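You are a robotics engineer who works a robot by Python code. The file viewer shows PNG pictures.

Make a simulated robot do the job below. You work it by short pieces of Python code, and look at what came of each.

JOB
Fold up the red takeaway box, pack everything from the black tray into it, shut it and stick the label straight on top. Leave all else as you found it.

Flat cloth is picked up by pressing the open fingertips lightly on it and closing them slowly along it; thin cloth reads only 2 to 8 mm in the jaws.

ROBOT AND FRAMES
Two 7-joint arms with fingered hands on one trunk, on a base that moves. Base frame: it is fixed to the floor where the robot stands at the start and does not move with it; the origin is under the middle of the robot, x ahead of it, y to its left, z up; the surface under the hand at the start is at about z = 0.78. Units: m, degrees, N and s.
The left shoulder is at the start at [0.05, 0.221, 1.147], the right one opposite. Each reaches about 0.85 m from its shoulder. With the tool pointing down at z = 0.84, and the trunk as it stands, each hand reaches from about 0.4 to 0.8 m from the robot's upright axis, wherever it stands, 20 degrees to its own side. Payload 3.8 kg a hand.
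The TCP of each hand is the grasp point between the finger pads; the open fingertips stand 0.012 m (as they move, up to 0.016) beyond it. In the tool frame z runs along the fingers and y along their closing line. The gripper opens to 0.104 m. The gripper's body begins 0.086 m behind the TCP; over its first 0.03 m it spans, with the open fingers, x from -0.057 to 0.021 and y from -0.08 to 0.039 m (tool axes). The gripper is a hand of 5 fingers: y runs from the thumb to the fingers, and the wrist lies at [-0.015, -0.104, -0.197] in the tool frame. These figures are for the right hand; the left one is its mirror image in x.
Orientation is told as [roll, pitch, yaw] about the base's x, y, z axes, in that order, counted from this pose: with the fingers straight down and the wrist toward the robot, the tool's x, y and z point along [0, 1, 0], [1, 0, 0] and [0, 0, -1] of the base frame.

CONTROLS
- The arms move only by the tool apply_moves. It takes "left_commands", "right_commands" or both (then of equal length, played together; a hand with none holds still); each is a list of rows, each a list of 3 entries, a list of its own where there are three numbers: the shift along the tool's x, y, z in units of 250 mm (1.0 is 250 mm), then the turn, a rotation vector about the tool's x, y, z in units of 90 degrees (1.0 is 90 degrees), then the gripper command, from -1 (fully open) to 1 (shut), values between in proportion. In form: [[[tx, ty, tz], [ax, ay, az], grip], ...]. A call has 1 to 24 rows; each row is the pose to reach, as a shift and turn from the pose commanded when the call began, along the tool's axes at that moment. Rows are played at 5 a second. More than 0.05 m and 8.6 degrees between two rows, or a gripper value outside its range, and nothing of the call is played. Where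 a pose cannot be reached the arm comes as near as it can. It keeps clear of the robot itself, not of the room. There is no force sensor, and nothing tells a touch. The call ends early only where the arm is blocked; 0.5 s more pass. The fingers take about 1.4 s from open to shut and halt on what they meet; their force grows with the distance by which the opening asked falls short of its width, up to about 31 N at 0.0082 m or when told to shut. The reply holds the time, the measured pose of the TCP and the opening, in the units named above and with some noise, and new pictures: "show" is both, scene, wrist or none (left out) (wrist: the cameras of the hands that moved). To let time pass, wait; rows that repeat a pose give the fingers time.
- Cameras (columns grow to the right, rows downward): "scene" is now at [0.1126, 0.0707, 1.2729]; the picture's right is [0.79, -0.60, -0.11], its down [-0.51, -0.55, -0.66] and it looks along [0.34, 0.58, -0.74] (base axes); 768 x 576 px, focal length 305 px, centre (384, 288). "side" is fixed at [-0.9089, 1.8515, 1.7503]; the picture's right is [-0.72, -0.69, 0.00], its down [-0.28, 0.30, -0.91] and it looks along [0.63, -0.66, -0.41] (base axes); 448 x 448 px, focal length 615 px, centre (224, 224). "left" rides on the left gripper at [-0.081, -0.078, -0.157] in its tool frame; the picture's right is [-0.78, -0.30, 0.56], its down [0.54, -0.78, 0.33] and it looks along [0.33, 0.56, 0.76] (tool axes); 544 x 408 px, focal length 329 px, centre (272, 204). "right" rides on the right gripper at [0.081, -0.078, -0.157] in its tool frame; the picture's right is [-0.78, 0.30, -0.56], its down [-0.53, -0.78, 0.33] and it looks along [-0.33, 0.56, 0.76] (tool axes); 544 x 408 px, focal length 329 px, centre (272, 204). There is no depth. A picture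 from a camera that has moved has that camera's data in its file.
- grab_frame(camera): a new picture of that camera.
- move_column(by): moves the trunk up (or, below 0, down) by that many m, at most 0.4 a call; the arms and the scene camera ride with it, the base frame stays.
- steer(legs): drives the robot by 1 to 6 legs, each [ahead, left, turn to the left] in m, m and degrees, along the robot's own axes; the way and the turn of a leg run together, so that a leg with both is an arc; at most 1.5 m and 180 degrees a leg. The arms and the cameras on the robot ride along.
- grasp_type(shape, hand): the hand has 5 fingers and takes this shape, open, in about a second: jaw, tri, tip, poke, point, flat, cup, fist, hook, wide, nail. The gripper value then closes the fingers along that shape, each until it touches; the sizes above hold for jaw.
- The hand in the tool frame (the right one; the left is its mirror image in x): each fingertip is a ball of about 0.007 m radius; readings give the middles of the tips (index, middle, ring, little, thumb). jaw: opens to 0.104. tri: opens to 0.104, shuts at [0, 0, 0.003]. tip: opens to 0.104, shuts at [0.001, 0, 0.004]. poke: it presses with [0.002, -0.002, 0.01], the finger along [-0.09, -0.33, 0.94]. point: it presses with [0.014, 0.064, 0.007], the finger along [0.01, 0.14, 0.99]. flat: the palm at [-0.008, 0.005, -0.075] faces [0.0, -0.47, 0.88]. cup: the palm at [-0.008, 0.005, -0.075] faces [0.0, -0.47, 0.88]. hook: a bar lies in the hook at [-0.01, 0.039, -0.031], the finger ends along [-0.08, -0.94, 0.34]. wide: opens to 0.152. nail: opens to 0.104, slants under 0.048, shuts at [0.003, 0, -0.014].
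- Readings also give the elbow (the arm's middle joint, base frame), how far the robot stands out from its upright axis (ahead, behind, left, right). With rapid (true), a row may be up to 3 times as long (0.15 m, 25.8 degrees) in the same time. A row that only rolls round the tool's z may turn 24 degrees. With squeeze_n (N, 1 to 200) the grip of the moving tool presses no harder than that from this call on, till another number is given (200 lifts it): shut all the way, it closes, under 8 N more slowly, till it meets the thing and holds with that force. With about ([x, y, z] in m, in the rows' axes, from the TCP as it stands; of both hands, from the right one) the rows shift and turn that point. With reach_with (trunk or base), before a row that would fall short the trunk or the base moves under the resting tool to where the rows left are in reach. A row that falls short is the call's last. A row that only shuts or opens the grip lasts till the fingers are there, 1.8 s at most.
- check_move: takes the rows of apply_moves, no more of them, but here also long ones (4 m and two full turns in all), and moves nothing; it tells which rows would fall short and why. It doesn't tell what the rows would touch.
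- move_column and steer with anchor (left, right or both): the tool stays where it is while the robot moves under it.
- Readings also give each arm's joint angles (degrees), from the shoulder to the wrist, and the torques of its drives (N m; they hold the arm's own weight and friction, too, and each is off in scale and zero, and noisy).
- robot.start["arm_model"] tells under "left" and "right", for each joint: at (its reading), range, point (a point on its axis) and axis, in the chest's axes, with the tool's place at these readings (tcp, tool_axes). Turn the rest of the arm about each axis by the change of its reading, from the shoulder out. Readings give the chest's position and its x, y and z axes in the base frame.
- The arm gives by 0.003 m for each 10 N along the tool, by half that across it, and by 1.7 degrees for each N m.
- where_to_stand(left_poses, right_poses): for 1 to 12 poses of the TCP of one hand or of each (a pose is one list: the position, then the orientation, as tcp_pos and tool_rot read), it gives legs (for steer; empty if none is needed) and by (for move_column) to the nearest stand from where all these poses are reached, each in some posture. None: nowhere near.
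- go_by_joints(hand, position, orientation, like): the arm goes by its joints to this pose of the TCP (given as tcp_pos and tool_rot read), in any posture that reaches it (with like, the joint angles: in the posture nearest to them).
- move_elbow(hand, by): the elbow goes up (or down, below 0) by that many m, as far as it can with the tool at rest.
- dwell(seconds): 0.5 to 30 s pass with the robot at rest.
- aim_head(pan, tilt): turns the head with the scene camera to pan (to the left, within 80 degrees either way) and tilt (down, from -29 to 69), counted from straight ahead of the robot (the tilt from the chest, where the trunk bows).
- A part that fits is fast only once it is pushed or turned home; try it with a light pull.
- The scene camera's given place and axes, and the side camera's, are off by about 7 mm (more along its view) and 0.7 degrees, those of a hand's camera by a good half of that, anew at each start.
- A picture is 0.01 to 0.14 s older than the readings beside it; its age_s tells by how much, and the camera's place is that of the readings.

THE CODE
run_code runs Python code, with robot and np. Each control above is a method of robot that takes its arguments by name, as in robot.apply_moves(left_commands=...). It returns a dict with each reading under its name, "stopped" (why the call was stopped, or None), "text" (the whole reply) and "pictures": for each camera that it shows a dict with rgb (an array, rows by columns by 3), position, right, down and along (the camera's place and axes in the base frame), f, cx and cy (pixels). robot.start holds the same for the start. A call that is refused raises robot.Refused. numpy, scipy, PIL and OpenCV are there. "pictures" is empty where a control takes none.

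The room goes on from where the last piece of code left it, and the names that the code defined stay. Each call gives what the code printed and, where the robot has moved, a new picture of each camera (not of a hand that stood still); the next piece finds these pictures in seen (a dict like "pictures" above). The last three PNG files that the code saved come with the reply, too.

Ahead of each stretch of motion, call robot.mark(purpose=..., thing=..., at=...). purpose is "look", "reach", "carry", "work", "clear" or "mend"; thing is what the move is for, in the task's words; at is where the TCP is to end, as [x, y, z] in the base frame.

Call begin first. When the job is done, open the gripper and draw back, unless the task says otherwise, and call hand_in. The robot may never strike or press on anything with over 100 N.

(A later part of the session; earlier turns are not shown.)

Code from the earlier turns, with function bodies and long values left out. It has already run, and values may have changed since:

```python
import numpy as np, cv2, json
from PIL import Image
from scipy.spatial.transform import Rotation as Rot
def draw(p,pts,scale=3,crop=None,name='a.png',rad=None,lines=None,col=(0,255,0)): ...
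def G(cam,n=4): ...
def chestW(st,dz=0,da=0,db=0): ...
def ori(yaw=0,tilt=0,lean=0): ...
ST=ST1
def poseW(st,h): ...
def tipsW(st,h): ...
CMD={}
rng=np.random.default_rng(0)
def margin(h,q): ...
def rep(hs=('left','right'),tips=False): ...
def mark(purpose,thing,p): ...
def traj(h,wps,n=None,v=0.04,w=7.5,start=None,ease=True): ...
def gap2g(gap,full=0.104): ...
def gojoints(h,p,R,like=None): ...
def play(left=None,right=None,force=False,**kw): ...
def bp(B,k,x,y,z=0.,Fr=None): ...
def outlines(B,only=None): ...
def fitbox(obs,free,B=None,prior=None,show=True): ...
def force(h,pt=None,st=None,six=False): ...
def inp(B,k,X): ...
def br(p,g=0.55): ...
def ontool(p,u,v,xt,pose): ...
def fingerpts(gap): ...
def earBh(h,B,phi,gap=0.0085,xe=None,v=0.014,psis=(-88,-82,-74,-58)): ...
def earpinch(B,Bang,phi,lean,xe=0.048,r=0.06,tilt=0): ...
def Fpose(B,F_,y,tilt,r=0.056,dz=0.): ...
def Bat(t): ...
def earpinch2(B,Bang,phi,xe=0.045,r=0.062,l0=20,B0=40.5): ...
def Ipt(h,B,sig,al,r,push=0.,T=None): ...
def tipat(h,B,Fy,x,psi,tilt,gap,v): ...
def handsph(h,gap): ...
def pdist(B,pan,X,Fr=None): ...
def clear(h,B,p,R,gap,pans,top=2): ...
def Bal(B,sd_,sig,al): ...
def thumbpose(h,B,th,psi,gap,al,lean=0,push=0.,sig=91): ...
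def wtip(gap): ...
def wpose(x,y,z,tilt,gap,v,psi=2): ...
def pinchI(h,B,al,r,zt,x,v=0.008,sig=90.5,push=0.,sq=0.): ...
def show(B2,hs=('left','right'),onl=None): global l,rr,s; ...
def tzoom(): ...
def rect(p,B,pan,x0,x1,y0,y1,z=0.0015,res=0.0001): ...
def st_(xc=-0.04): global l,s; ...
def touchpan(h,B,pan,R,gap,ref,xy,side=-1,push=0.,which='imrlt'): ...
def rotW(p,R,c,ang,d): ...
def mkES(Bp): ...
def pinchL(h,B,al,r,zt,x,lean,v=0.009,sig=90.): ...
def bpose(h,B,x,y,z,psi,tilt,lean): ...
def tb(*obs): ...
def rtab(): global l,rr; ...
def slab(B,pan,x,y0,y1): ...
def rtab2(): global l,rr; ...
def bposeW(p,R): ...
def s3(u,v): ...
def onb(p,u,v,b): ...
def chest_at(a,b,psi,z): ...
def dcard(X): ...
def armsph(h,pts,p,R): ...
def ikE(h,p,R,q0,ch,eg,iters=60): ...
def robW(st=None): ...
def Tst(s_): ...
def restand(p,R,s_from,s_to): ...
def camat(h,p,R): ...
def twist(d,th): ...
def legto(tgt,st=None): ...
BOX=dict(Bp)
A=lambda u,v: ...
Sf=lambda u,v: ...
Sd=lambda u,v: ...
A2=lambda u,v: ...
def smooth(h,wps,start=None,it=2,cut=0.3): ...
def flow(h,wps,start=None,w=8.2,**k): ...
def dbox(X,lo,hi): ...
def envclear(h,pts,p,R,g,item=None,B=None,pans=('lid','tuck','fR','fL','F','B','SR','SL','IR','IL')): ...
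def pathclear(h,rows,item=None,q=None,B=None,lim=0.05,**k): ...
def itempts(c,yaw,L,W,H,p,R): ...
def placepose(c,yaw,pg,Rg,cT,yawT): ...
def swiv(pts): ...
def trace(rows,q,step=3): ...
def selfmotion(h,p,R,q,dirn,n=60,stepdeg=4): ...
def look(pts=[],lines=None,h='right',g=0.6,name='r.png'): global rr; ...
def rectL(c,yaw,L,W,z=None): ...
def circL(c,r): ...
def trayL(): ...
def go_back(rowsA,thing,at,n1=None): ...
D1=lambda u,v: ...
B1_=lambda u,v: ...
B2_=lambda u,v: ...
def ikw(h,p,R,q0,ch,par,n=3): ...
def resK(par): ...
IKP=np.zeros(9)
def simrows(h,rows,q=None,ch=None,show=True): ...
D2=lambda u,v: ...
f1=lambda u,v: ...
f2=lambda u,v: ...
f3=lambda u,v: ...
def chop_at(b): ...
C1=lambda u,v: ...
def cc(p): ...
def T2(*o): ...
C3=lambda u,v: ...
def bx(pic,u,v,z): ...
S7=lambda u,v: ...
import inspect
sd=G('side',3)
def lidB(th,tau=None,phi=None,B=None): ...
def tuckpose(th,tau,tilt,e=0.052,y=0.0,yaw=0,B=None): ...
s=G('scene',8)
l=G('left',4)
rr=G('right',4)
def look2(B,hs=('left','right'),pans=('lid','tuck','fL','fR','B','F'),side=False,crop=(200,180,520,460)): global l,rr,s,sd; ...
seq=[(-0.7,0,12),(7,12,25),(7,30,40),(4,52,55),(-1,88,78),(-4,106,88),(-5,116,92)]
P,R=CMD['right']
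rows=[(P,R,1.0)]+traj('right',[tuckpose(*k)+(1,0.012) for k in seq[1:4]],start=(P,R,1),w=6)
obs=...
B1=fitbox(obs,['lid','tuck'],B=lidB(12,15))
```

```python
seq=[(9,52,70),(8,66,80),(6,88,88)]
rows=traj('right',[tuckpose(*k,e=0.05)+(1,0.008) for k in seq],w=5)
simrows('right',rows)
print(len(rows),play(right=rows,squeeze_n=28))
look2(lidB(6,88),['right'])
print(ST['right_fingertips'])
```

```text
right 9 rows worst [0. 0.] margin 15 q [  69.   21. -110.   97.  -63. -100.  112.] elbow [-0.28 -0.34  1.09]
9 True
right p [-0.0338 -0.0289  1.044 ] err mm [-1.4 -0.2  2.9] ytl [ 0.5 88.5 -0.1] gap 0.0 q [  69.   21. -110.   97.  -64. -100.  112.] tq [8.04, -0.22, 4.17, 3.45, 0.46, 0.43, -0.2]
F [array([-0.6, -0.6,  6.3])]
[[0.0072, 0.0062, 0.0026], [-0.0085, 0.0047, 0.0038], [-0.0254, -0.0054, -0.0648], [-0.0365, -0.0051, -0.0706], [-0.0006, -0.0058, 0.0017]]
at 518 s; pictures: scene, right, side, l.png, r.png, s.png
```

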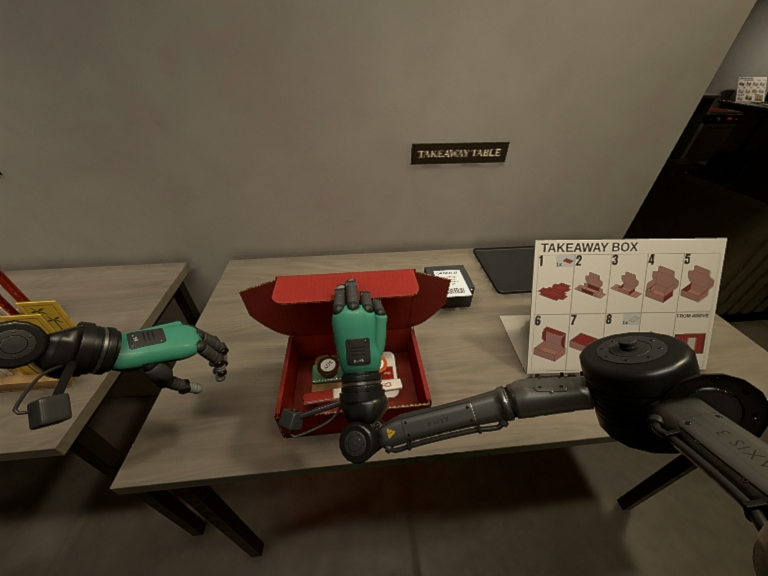

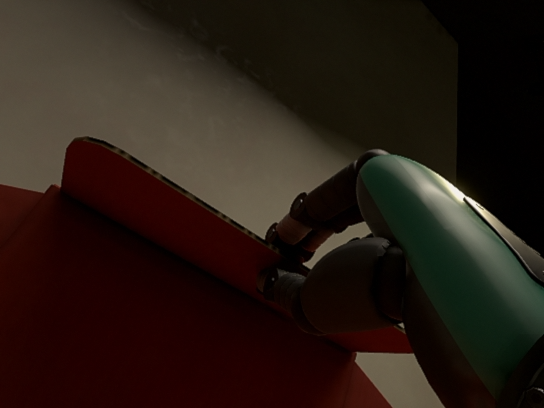

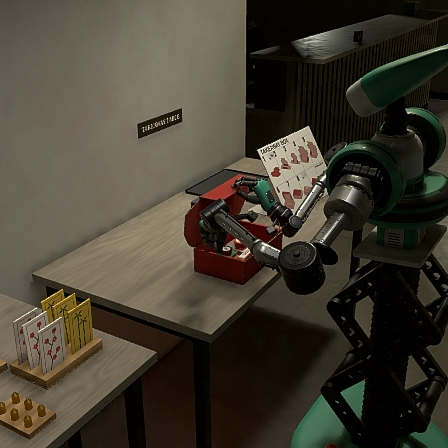

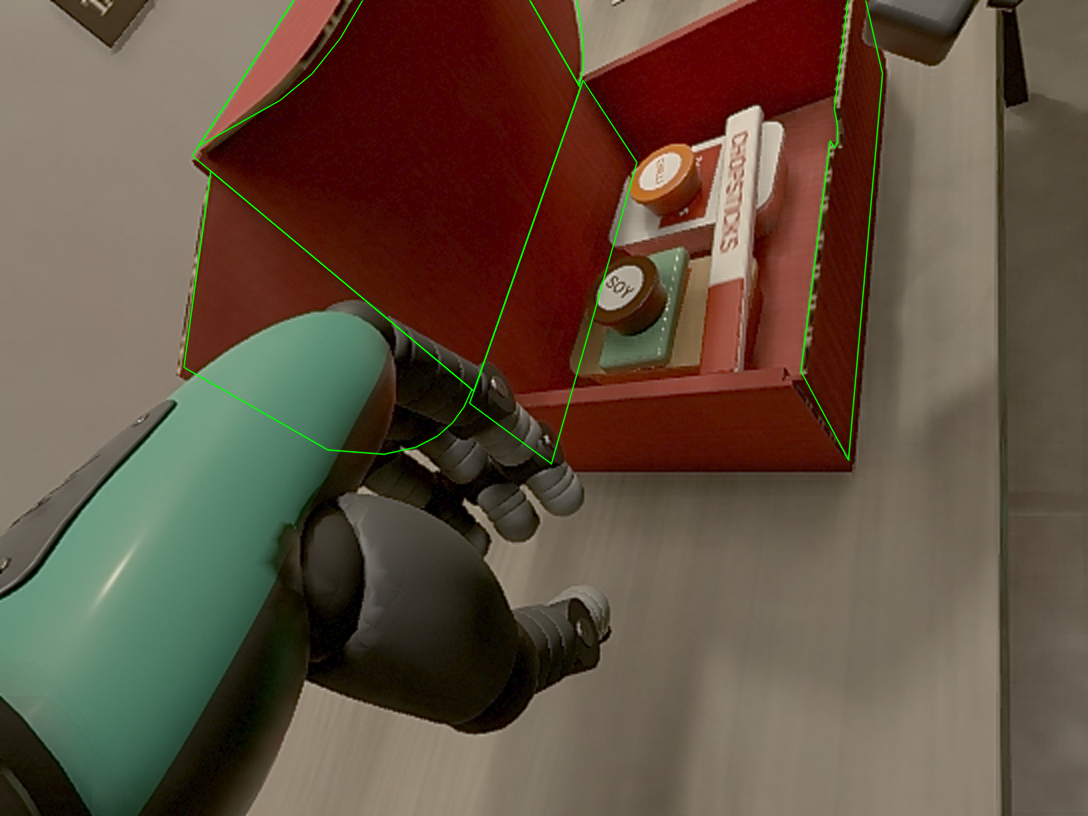

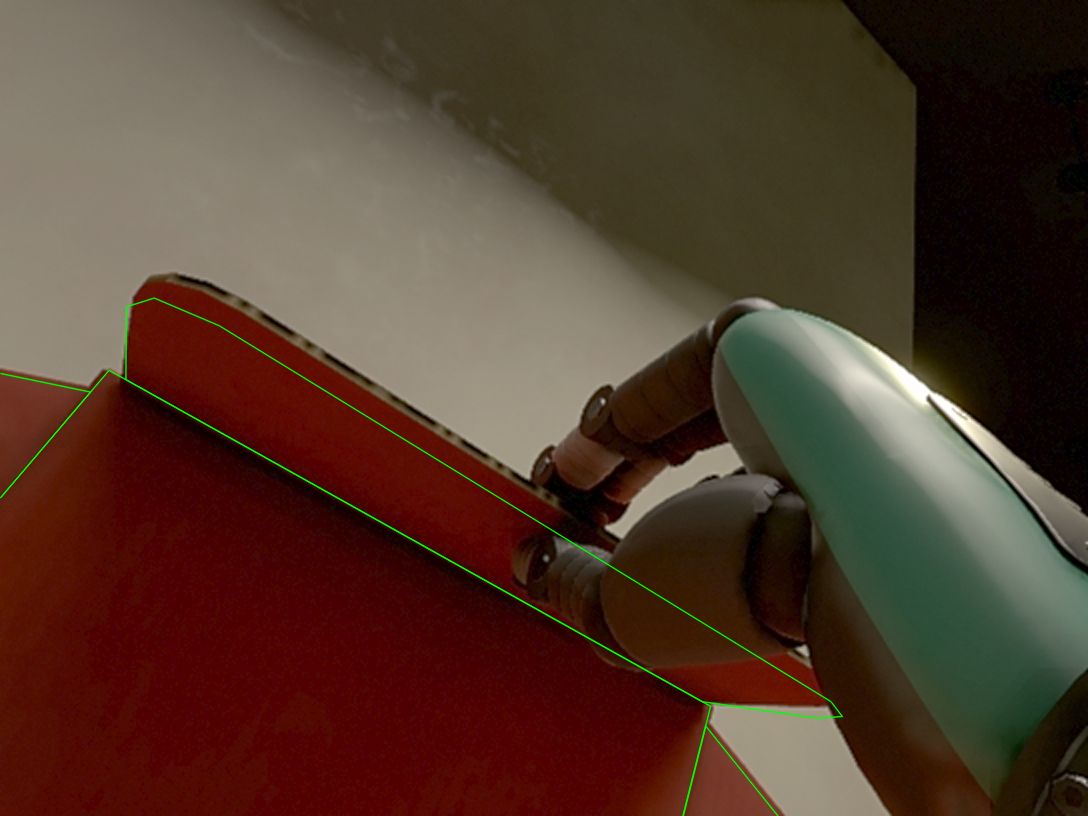

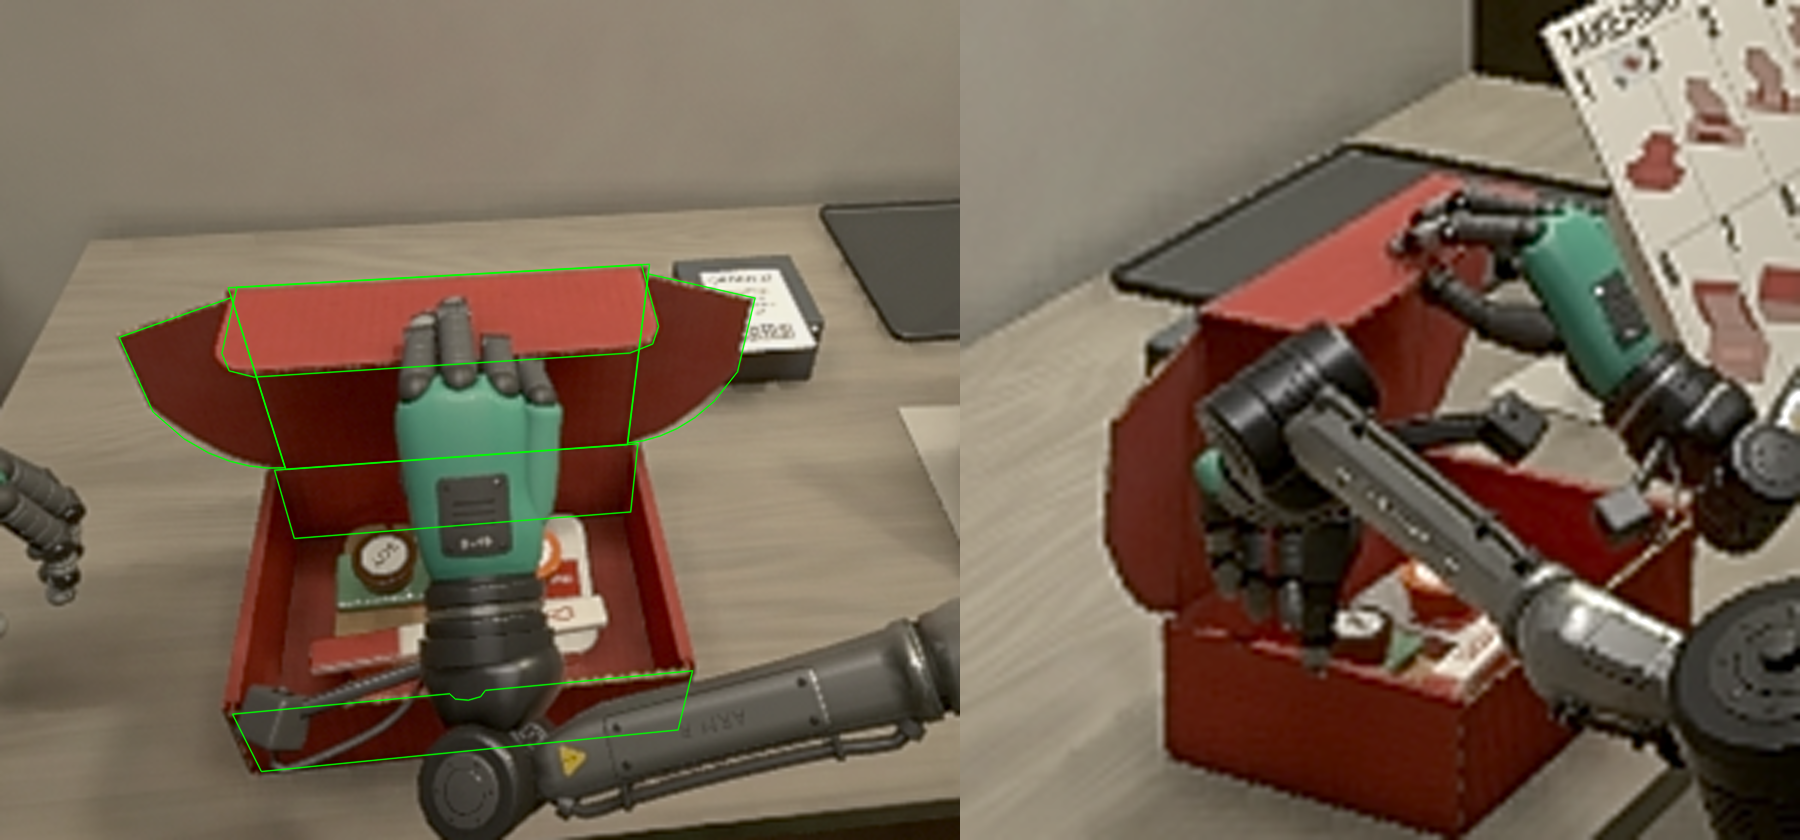

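```python
seq=[(5,104,95),(4,121,99)]
rows=traj('right',[tuckpose(*k,e=0.05)+(1,0.007) for k in seq],w=5)
q1=pathclear('right',rows,B=lidB(4,115),lim=0.04)
rows+= [rows[-1]]*10
print(len(rows),play(right=rows))
look2(lidB(4,115),['right'])
print(ST['right_fingertips'])
```

```text
right 6 rows worst [0. 0.] margin 11 q [  65.   14. -113.   78.  -72. -104.  122.] elbow [-0.28 -0.3   1.07]
   wrist 0.46..0.52 max dq 4 {'lid': (0.034, 't0', 5), 'tuck': (-0.009, 't1', 2), 'F': (0.002, 'arm17', 5)}
16 True
right p [-0.0193 -0.0288  1.0221] err mm [-2.2 -0.2  6.2] ytl [  0.1 100.2   0.1] gap 0.0 q [  60.   15. -106.   78.  -78. -101.  121.] tq [5.72, -0.9, 2.11, 3.28, 1.07, 1.45, -0.07]
F [array([-1.6, -2.7, 11.4])]
[[0.009, 0.0049, 0.0023], [-0.0085, 0.0047, 0.0038], [-0.0254, -0.0054, -0.0648], [-0.0365, -0.0051, -0.0706], [0.0003, -0.0065, 0.0033]]
at 521 s; pictures: scene, right, side, l.png, r.png, s.png
```

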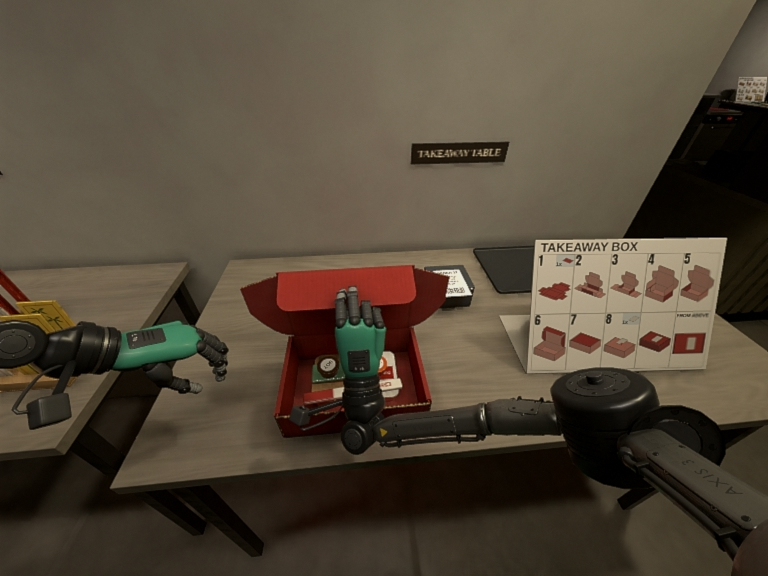

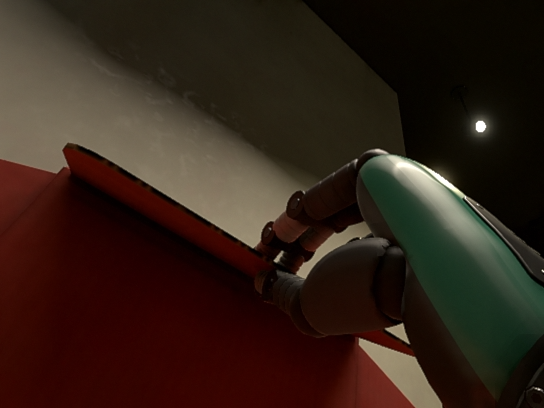

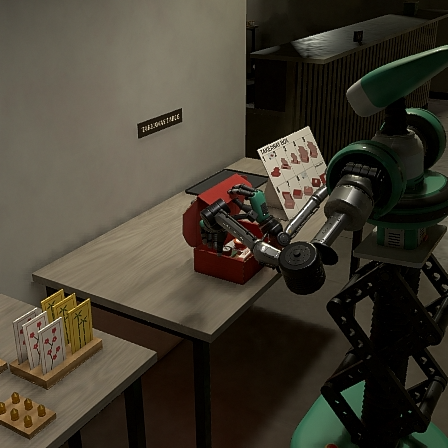

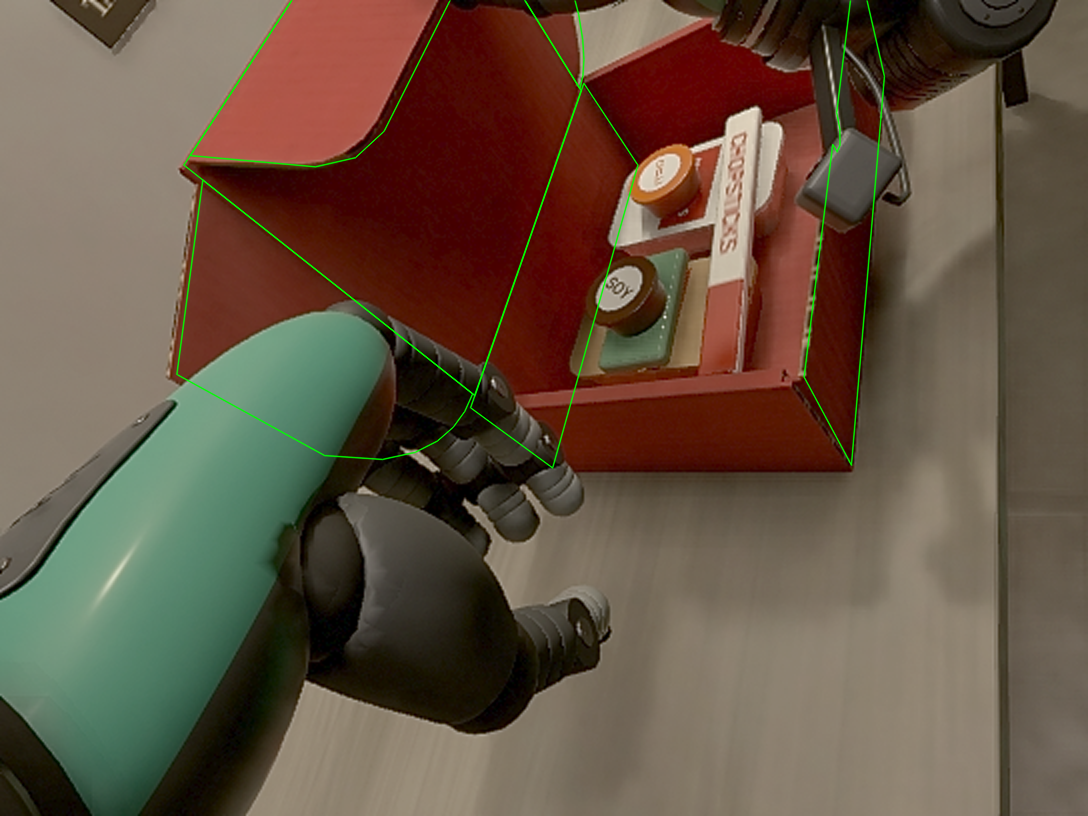

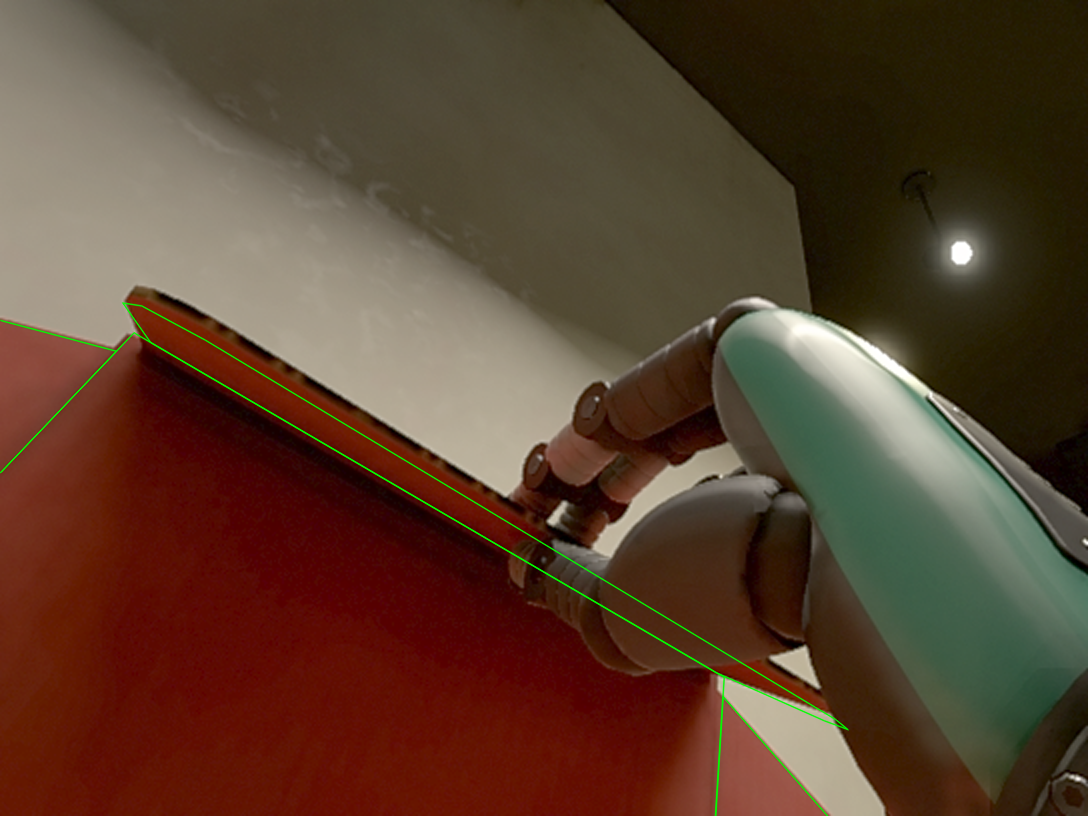

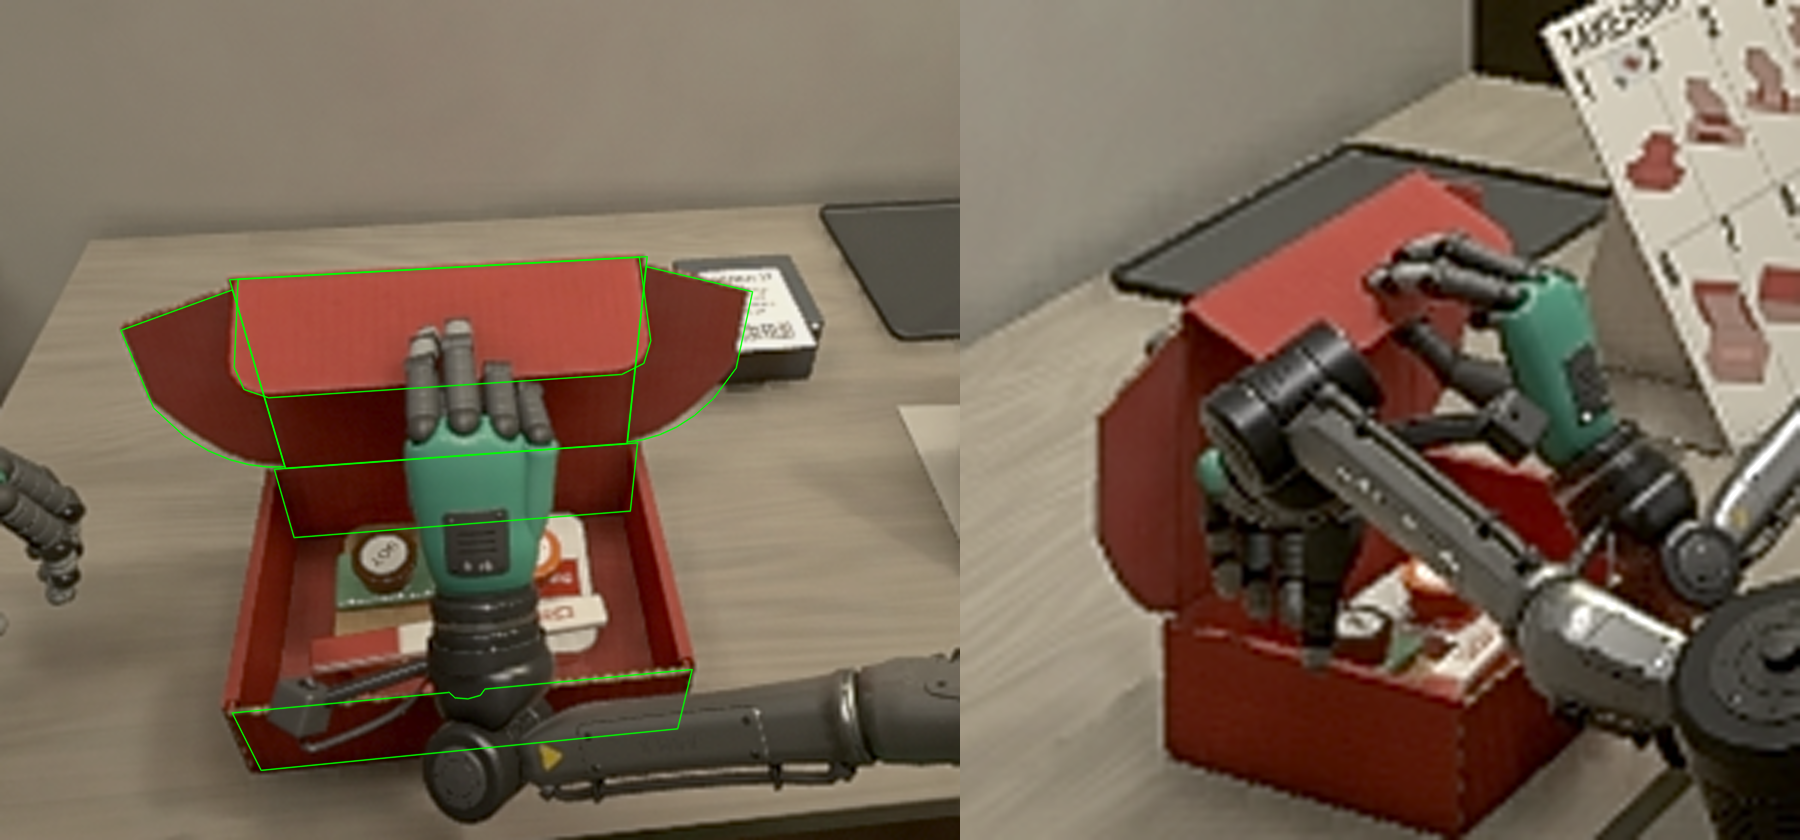

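```python
def flapR(h,psi,beta,yaw0=0.):
    sg=1 if h=='right' else -1
    return ori(yaw0+sg*(psi-90),0,sg*(90-beta))
def flappose(h,th,phi,psi,beta,xl=0.125,d=0.052,B=None,back=0.):
    Bq=lidB(th,None,phi,B); R=flapR(h,psi,beta,Bq['yaw'])
    return bp(Bq,'fR' if h=='right' else 'fL',xl,-d if h=='right' else d)-R@[0,0,0.003+back],R
def simflap(beta0,beta1,th0=3,verbose=True):
    res={}
    for h in('right','left'):
        sg=-1 if h=='right' else 1
        pf,Rf=flappose(h,th0,0,66,beta0)
        pp=pf+np.array([0,sg*0.05,0.012])
        if h=='right':
            w=[tuckpose(4,85,88,e=0.052)+(gap2g(0.03),0.015),(tuckpose(4,70,88,e=0.10)[0],ori(0,84,8),gap2g(0.04),0.03),(np.array([-0.10,-0.17,1.04]),flapR(h,25,beta0)@Rot.from_euler('z',-35,degrees=True).as_matrix(),gap2g(0.04),0.045),(pp+[-0.05,-0.012,0.01],flapR(h,55,beta0),gap2g(0.04),0.045),(pp,Rf,gap2g(0.04),0.03),(pf,Rf,gap2g(0.035),0.02)]
        else:
            w=[(pp+[-0.04,0.0,0.0],flapR(h,60,beta0+10),gap2g(0.04),0.045),(pp,Rf,gap2g(0.04),0.03),(pf,Rf,gap2g(0.035),0.02)]
        rows=flow(h,w); Bq=lidB(th0,65,0)
        q1=pathclear(h,rows,B=Bq,lim=0.04)
        ks=[(th0,8,50,beta0),(th0+1,25,33,beta0),(th0+2,45,16,beta0),(th0+2,70,14,beta0),(th0+2,96,14,beta0),(20,96,14,(beta0+beta1)/2),(40,96,14,beta1)]
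        for k in ks:
            r2=traj(h,[flappose(h,*k)+(1,0.01)],start=rows[-1]); rows=r2
            o=simrows(h,r2,q=q1,show=False); q1,pts=o[-1]
            c=envclear(h,pts,*r2[-1],None,lidB(k[0],65,k[1]))
            if verbose: print('  ',k,q1.round(0),'m',round(margin(h,q1)),'el',pts[3].round(2),'wr',pts[5].round(3),{k_:(round(v[0],3),v[1]) for k_,v in c.items() if v[0]<0.03 and k_ not in('fR','fL')})
simflap(20,8)
```

```text
right 19 rows worst [0.004 6.055] margin 2 q [ 60.  65. -78. 102. -15.  -9. 167.] elbow [-0.41 -0.51  1.14]
   wrist 0.29..0.50 max dq 15 {'lid': (0.039, 'm0', 0), 'tuck': (-0.004, 'm1', 1), 'fR': (0.008, 'r0', 18), 'F': (0.018, 'arm17', 0)}
   (3, 8, 50, 20) [ 56.  64. -77. 112. -15. -36. 169.] m 3 el [-0.41 -0.51  1.13] wr [-0.177 -0.289  1.043] {}
   (4, 25, 33, 20) [ 53.  57. -77. 119. -16. -64. 170.] m 2 el [-0.39 -0.49  1.11] wr [-0.209 -0.221  1.042] {}
   (5, 45, 16, 20) [ 51.  45. -76. 118. -19. -91. 170.] m 2 el [-0.36 -0.44  1.07] wr [-0.222 -0.146  1.04 ] {}
   (5, 70, 14, 20) [ 50.  40. -77. 117. -20. -97. 170.] m 2 el [-0.35 -0.43  1.06] wr [-0.233 -0.12   1.039] {}
   (5, 96, 14, 20) [ 51.  36. -78. 116. -22. -99. 169.] m 3 el [-0.34 -0.41  1.05] wr [-0.236 -0.097  1.039] {}
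   (20, 96, 14, 14.0) [ 38.  36. -75. 117. -37. -97. 170.] m 2 el [-0.38 -0.41  1.02] wr [-0.269 -0.098  0.998] {}
   (40, 96, 14, 8) [ 17.  31. -63. 113. -58. -86. 170.] m 2 el [-0.46 -0.39  0.97] wr [-0.3   -0.099  0.94 ] {'tuck': (0.029, 't3'), 'F': (0.029, 'l3'), 'SR': (0.015, 'l0'), 'IR': (0.015, 'l0')}
left 17 rows worst [0. 0.] margin 30 q [ 12.  37.  -9. 103.  59. -31.  57.] elbow [-0.46  0.36  0.99]
   wrist 0.39..0.43 max dq 11 {'fL': (0.008, 'r0', 16)}
   (3, 8, 50, 20) [  5.  19.  -2. 114.  21. -38.  77.] m 30 el [-0.49  0.28  0.94] wr [-0.18   0.23   1.043] {}
   (4, 25, 33, 20) [ -1.  -4.  -2. 120. -13. -42.  86.] m 19 el [-0.52  0.16  0.93] wr [-0.211  0.162  1.042] {}
   (5, 45, 16, 20) [ -5. -21.  -7. 120. -52. -41. 105.] m 2 el [-0.54  0.08  0.95] wr [-0.223  0.089  1.039] {}
   (5, 70, 14, 20) [ -7. -21. -12. 119. -61. -44. 113.] m 2 el [-0.55  0.08  0.95] wr [-0.233  0.061  1.039] {}
   (5, 96, 14, 20) [ -7. -21. -16. 118. -66. -46. 117.] m 2 el [-0.55  0.07  0.95] wr [-0.236  0.037  1.039] {}
   (20, 96, 14, 14.0) [-16. -18. -18. 119. -76. -39. 134.] m 5 el [-0.59  0.09  0.95] wr [-0.27   0.038  0.998] {}
   (40, 96, 14, 8) [-21. -11. -19. 114. -93. -38. 161.] m 11 el [-0.62  0.12  0.95] wr [-0.301  0.039  0.94 ] {'tuck': (0.029, 't3'), 'F': (0.029, 'l3'), 'SL': (0.015, 'l0'), 'IL': (0.015, 'l0')}
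at 521 s; pictures: none, as the robot has not moved
```

```python
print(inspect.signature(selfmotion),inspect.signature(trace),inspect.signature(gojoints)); print(IKP)
def posts(h,p,R,ch=None,n=250,mmin=6):
    ch=ch or chestW(ST); rg=np.array(robot.start['arm_model'][h]['range']); out=[]
    for i in range(n):
        q=rng.uniform(rg[:,0]+15,rg[:,1]-15)
        q,e,pts=ikw(h,p,R,q,ch,IKP,25)
        if e[0]<0.001 and e[1]<0.5 and margin(h,q)>mmin: out.append((q,pts))
    return out
for k in [(3,0,66,20),(5,45,16,20),(40,96,14,8)]:
    o=posts('right',*flappose('right',*k),n=150)
    o.sort(key=lambda x:(x[0][5]>0,x[1][3][2])); print(k,len(o))
    last=None
    for q,pts in o:
        if last is None or np.abs(q-last).max()>18: print('  ',q.round(0),'el',pts[3].round(2),'m',round(margin('right',q))); last=q
```

```text
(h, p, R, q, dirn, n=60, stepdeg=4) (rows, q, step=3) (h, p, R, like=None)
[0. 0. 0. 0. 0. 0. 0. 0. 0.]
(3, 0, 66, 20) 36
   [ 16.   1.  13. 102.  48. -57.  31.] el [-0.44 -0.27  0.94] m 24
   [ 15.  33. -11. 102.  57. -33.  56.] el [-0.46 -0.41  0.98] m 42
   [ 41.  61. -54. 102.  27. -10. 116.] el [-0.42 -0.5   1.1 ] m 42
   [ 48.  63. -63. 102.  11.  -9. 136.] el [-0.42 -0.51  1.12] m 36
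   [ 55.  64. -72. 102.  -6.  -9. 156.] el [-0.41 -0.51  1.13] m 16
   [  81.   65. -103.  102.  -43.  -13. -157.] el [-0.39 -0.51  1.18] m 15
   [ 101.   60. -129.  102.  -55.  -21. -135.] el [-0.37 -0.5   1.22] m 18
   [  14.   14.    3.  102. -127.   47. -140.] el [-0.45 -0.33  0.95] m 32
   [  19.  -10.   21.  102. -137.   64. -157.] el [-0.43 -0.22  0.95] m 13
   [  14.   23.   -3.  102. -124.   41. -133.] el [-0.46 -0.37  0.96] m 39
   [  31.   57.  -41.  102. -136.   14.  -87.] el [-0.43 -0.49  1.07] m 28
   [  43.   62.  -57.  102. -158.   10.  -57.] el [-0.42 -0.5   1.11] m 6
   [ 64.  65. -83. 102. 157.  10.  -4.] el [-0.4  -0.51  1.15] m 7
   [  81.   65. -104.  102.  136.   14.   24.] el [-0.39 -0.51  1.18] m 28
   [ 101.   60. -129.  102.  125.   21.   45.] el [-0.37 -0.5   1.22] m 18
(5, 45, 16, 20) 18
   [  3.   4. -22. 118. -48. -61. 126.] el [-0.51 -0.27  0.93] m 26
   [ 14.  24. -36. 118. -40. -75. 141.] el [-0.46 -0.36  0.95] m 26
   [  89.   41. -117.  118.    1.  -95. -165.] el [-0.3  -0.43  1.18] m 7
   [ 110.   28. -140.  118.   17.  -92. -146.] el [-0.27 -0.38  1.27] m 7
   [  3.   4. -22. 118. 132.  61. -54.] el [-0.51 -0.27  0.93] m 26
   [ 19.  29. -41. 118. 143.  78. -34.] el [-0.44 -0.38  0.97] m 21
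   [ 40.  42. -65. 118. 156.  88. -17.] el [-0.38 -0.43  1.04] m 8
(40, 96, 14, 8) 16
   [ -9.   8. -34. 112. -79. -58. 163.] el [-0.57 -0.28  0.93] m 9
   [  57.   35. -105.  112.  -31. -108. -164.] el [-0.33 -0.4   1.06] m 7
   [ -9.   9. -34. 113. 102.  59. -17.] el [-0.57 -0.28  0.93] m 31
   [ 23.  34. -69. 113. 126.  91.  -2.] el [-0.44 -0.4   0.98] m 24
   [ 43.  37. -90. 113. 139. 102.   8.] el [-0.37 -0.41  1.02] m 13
at 521 s; pictures: none, as the robot has not moved
```

```python
def flap_ks(b0,b1,th0=3): return [(th0,0,66,b0),(th0,8,50,b0),(th0+1,25,33,b0),(th0+2,45,17,b0),(th0+2,70,15,b0),(th0+2,96,15,b0),(20,96,15,(b0+b1)/2),(40,96,15,b1)]
def flaprows(h,ks,v=0.012,**kw):
    st=flappose(h,*ks[0],**kw)+(1,)
    return [st]+traj(h,[flappose(h,*k,**kw)+(1,v) for k in ks[1:]],start=st)
for a_,z_ in[(-0.556,1.222),(-0.63,1.222),(-0.556,1.32)]:
  ch=chest_at(a_,-0.031,-0.7,z_)
  for b0,b1 in[(20,8),(30,20),(40,30)]:
    rows=flaprows('right',flap_ks(b0,b1)); o=[x for x in posts('right',*rows[0][:2],ch=ch,n=60) if x[0][5]<0]
    res=[]
    for q,pts in o:
        out=simrows('right',rows,q=q,ch=ch,show=False); Q=np.array([x[0] for x in out]); E=np.array([x[1][3] for x in out])
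        m=min(margin('right',x) for x in Q); side=(-0.031-E[:,1]).min()
        res.append((min(m,(side-0.2)*300),m,side,q,Q[-1],E[:,2].min(),np.abs(np.diff(Q,axis=0)).max()))
    res.sort(key=lambda x:-x[0])
    if res: x=res[0]; print(a_,z_,b0,b1,'m',round(x[1]),'side',x[2].round(2),x[3].round(0),x[4].round(0),'zmin',x[5].round(2),'dq',x[6].round(0))
```

```text
-0.556 1.222 20 8 m 8 side 0.24 [ 36.  60. -48. 103.  36. -11. 106.] [ -7.  14. -36. 114. -75. -61. 164.] zmin 0.93 dq 13.0
-0.556 1.222 30 20 m 16 side 0.31 [ 38.  60. -46. 105.  43. -25.  94.] [ 10.  28. -52. 119. -50. -84. 156.] zmin 0.95 dq 14.0
-0.556 1.222 40 30 m 14 side 0.32 [ 36.  54. -37. 106.  44. -41.  83.] [ 18.  30. -55. 122. -37. -93. 148.] zmin 0.97 dq 11.0
-0.63 1.222 20 8 m 12 side 0.32 [  79.   54.  -99.   84.  -65.   -6. -133.] [  85.   23. -130.  102.   -3. -102. -142.] zmin 1.16 dq 18.0
-0.63 1.222 30 20 m 9 side 0.33 [ 64.  53. -72.  86.  55. -17.  90.] [ 30.  30. -61. 107. -37. -85. 163.] zmin 0.99 dq 17.0
-0.63 1.222 40 30 m 24 side 0.28 [ 43.  39. -34.  87.  48. -44.  66.] [ 21.  21. -46. 109. -36. -83. 142.] zmin 0.96 dq 13.0
-0.556 1.32 20 8 m 16 side 0.33 [ 25.  47. -45.  85.  95.  -4.  34.] [ 15.  27. -68.  91. 119.  81.  11.] zmin 1.06 dq 50.0
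-0.556 1.32 30 20 m 3 side 0.29 [  93.   47. -138.   89.  -54.  -25. -133.] [  74.   18. -136.   99.    4. -101. -140.] zmin 1.22 dq 15.0
-0.556 1.32 40 30 m 20 side 0.27 [ 32.  48. -47.  92.  39. -27.  83.] [  1.  18. -44. 103. -51. -73. 152.] zmin 1.04 dq 13.0
at 521 s; pictures: none, as the robot has not moved
```

```python
pe=tuckpose(3,74,84,e=0.05)[0]+np.array([-0.062,-0.012,0.012])
mark('clear','lid tuck of the red takeaway box',pe)
rows=traj('right',[tuckpose(4,100,93,e=0.05)+(1,0.01),tuckpose(3,80,86,e=0.054)+(gap2g(0.04),0.008),(pe,ori(0,80,6),gap2g(0.045),0.022)],w=6)
q1=pathclear('right',rows,B=lidB(3,70),lim=0.04)
print(play(right=rows))
look2(lidB(2,65),['right'])
```

```text
right 9 rows worst [0. 0.] margin 16 q [  62.   28. -101.  115.  -63.  -99.  103.] elbow [-0.31 -0.37  1.07]
   wrist 0.38..0.51 max dq 6 {'lid': (0.038, 'm0', 0), 'tuck': (-0.007, 'i0', 3), 'F': (0.012, 'arm17', 0)}
True
right p [-0.0831 -0.0408  1.0686] err mm [ 0.7 -0.1 -0.2] ytl [ 0.1 80.   6. ] gap 0.0439 q [  61.   28. -100.  116.  -64.  -99.  102.] tq [8.89, -0.8, 6.17, 4.9, -0.99, -0.04, -0.11]
F [array([ 0.5, -0.1, -0.5])]
at 523 s; pictures: scene, right, side, l.png, r.png, s.png
```

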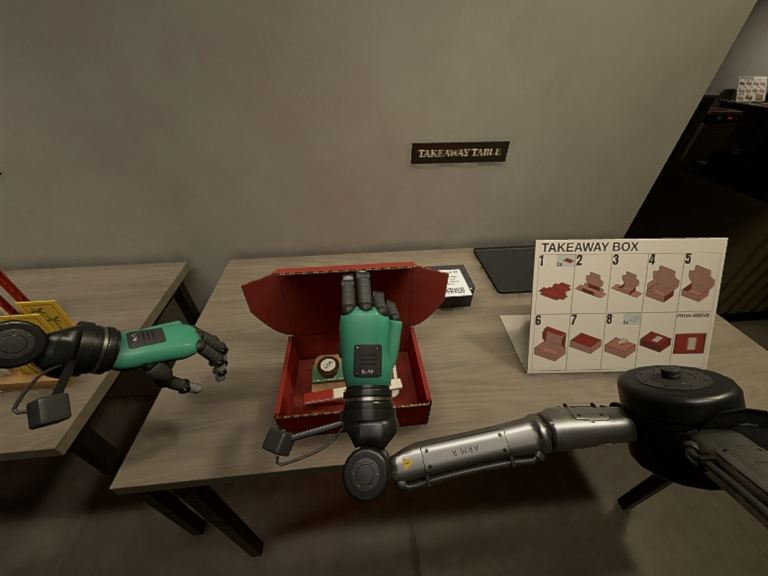

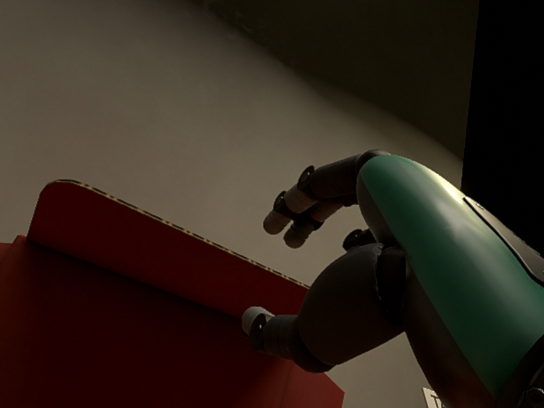

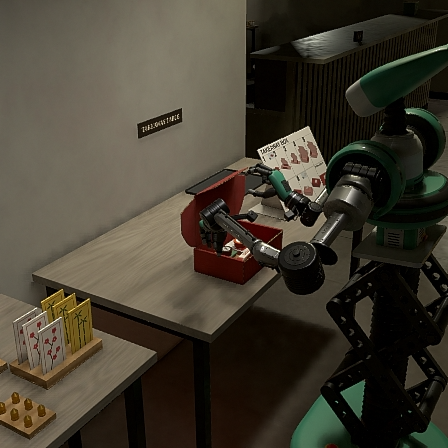

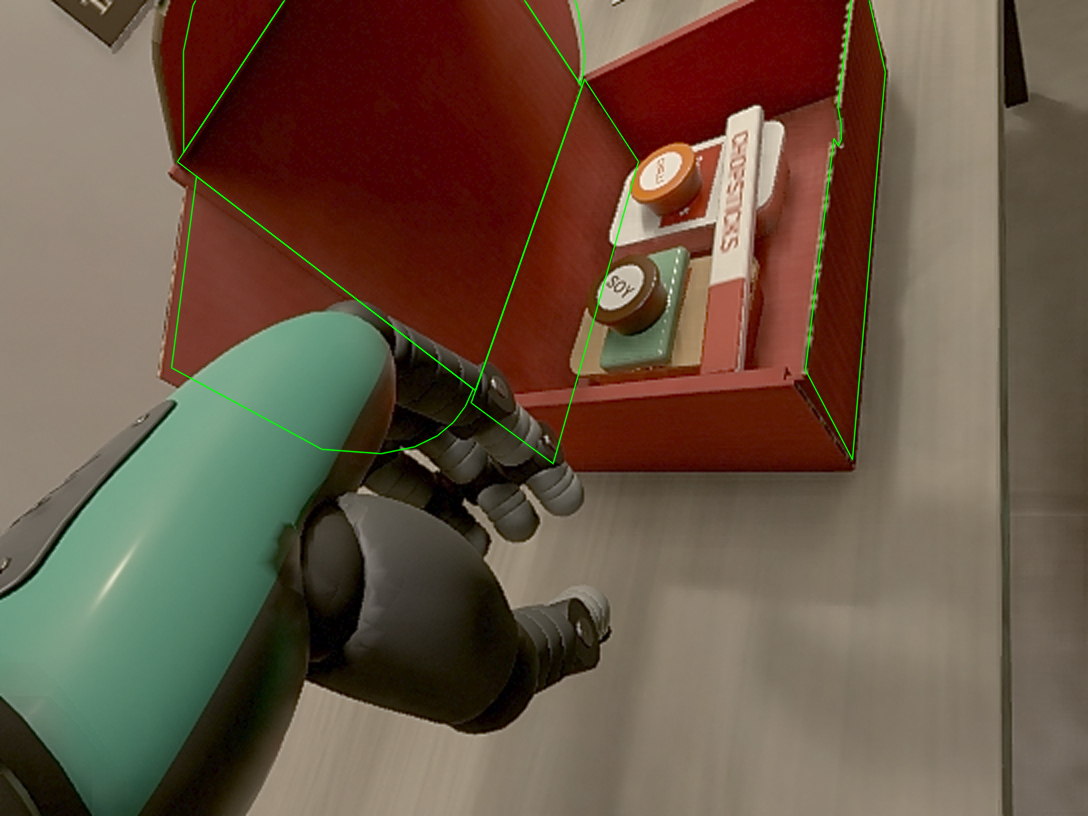

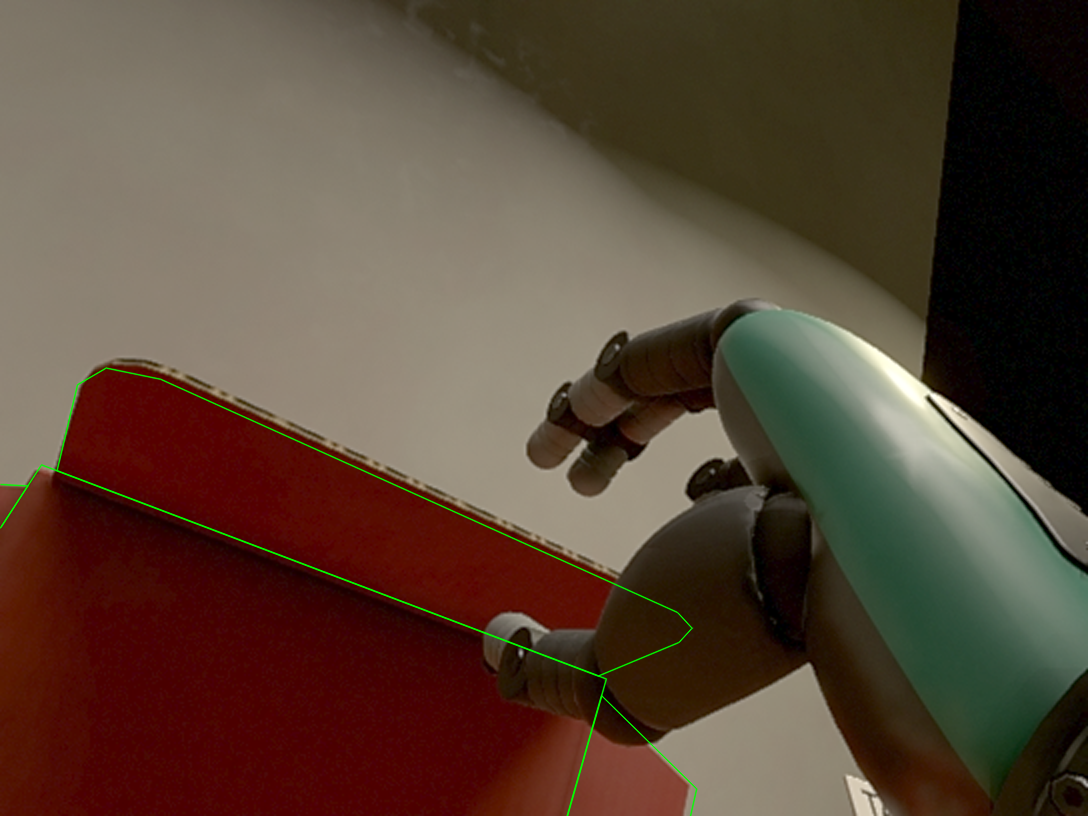

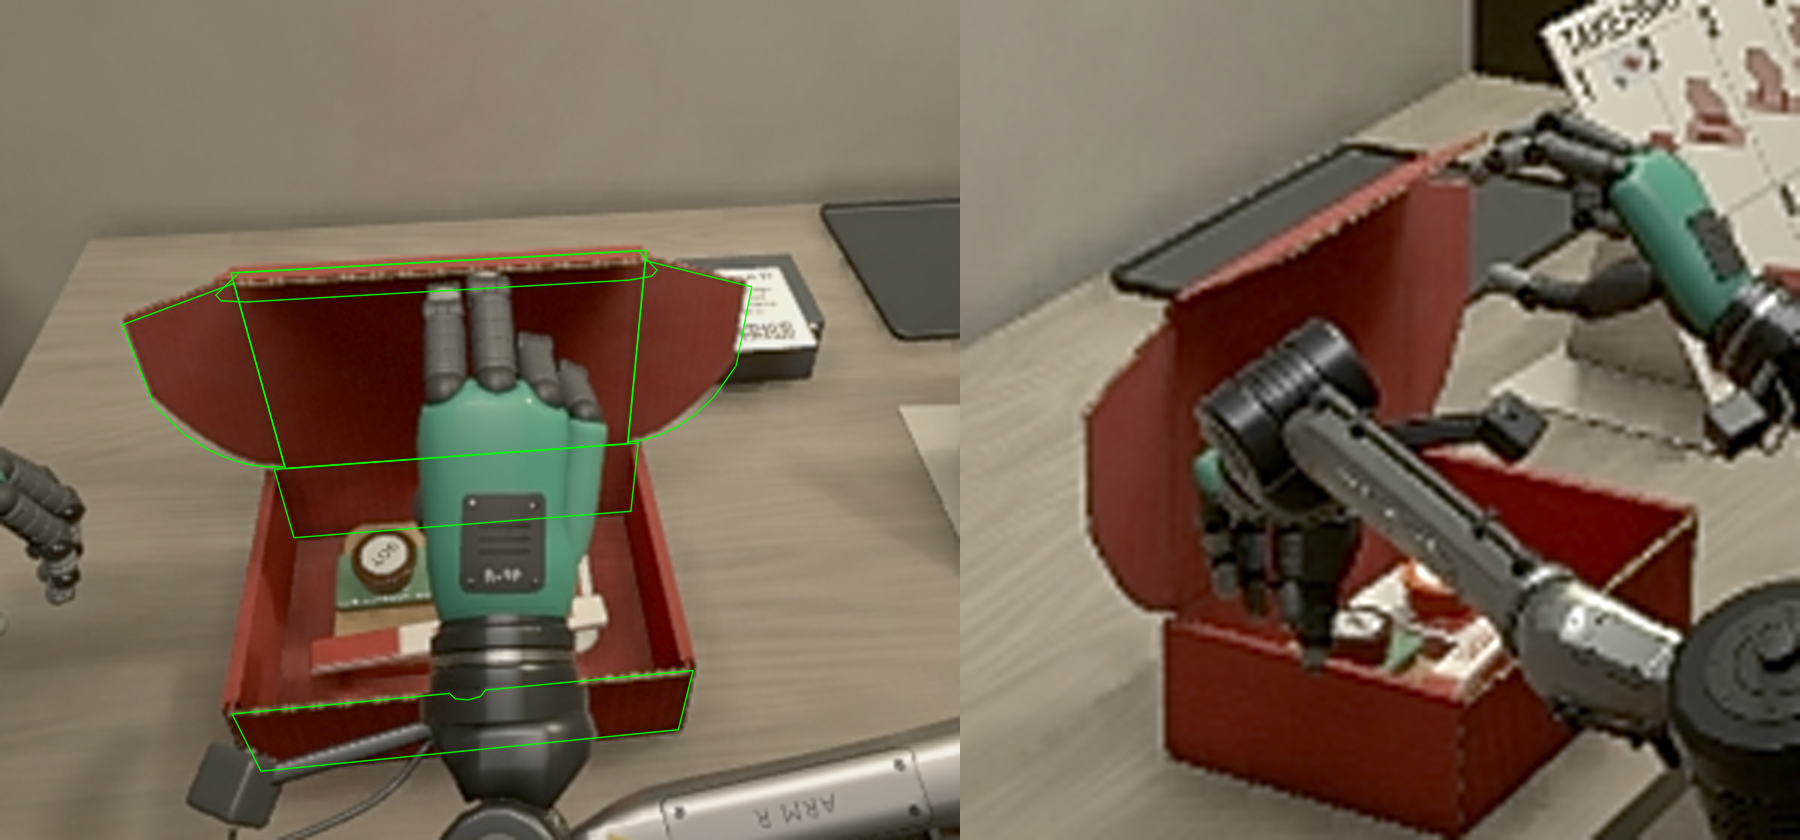

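```python
handsph_jaw=handsph
SHAPE={'left':'tri','right':'tri'}
def handsph(h,gap):
    P,Rr,N=handsph_jaw(h,gap)
    if SHAPE[h] in('tri','tip'):
        P=P.copy(); sx=1 if h=='right' else -1
        cur={'r':[(-0.025,-0.005,-0.065),(-0.026,-0.004,-0.046),(-0.027,0.020,-0.036),(-0.028,0.026,-0.055)],'l':[(-0.0365,-0.005,-0.0706),(-0.039,-0.004,-0.054),(-0.042,0.017,-0.046),(-0.045,0.023,-0.062)]}
        if SHAPE[h]=='tip': cur['m']=[(-0.0076,-0.0025,-0.0575),(-0.008,-0.001,-0.04),(-0.009,0.023,-0.03),(-0.009,0.028,-0.052)]
        for k,v in cur.items():
            for j,t in enumerate(v): P[N.index(k+str(j))]=np.array(t)*[sx,1,1]
    return P,Rr,N
obs=[(rr,'lid',.181,.127,20,233),(rr,'tuck',.056,.122,39,192),(l,'lid',.181,.127,85,87),(s,'fL',.1465,.073,200+123/3,180+318/3),(s,'tuck',.076,0.0,200+436/3,180+272/3)]
B2=fitbox(obs,['lid','tuck'],B=lidB(1,60)); print('theta',B2['lid']+B2['B']-90)
TAU=61
for b1 in(15,20,25,30):
  for th in (35,40,45):
    p,R=flappose('right',th,96,15,b1); P,rad,N=handsph('right',0); X=p+P@R.T
    X=np.r_[X,[p+R@t for t in((0.081,-0.078,-0.157),(0.05,-0.07,-0.155),(0.021,-0.03,-0.1),(0.021,-0.08,-0.115),(0.021,0.03,-0.08))]]; rad=np.r_[rad,[0.03,0.012,0,0,0]]; N=N+['cam','mast','b1','b2','b3']
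    Bq=lidB(th,TAU,96); o={}
    for pan in('tuck','lid','SR','F'):
        d=pdist(Bq,pan,X)[0]-rad; i=d.argmin(); o[pan]=(N[i],round(d[i]*1e3))
    print(b1,th,o)
```

```text
{'lid': -2.5272, 'tuck': 65.6984} res 3.0 [ 2.6  0.7  3.   1.1 -0.5 -3.   0.7 -0.   1.3  1.7]
theta -0.6120492379661329
15 35 {'tuck': ('t3', 31), 'lid': ('i0', 37), 'SR': ('l2', 38), 'F': ('l1', 43)}
15 40 {'tuck': ('t3', 23), 'lid': ('i0', 36), 'SR': ('l2', 28), 'F': ('l1', 33)}
15 45 {'tuck': ('t3', 16), 'lid': ('i0', 36), 'SR': ('l2', 18), 'F': ('l1', 22)}
20 35 {'tuck': ('t3', 24), 'lid': ('i0', 36), 'SR': ('l2', 43), 'F': ('l2', 48)}
20 40 {'tuck': ('t3', 16), 'lid': ('i0', 36), 'SR': ('l2', 33), 'F': ('l2', 37)}
20 45 {'tuck': ('t3', 8), 'lid': ('i0', 36), 'SR': ('l2', 23), 'F': ('l2', 27)}
25 35 {'tuck': ('t3', 16), 'lid': ('i0', 36), 'SR': ('l2', 48), 'F': ('l2', 53)}
25 40 {'tuck': ('t3', 8), 'lid': ('i0', 36), 'SR': ('l2', 38), 'F': ('l2', 42)}
25 45 {'tuck': ('t3', 1), 'lid': ('i0', 36), 'SR': ('l2', 28), 'F': ('l2', 32)}
30 35 {'tuck': ('t3', 9), 'lid': ('i0', 36), 'SR': ('l2', 54), 'F': ('l2', 57)}
30 40 {'tuck': ('t3', 1), 'lid': ('i0', 36), 'SR': ('l2', 44), 'F': ('l2', 47)}
30 45 {'tuck': ('t3', -7), 'lid': ('i0', 36), 'SR': ('l2', 34), 'F': ('l2', 36)}
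at 523 s; pictures: none, as the robot has not moved
```

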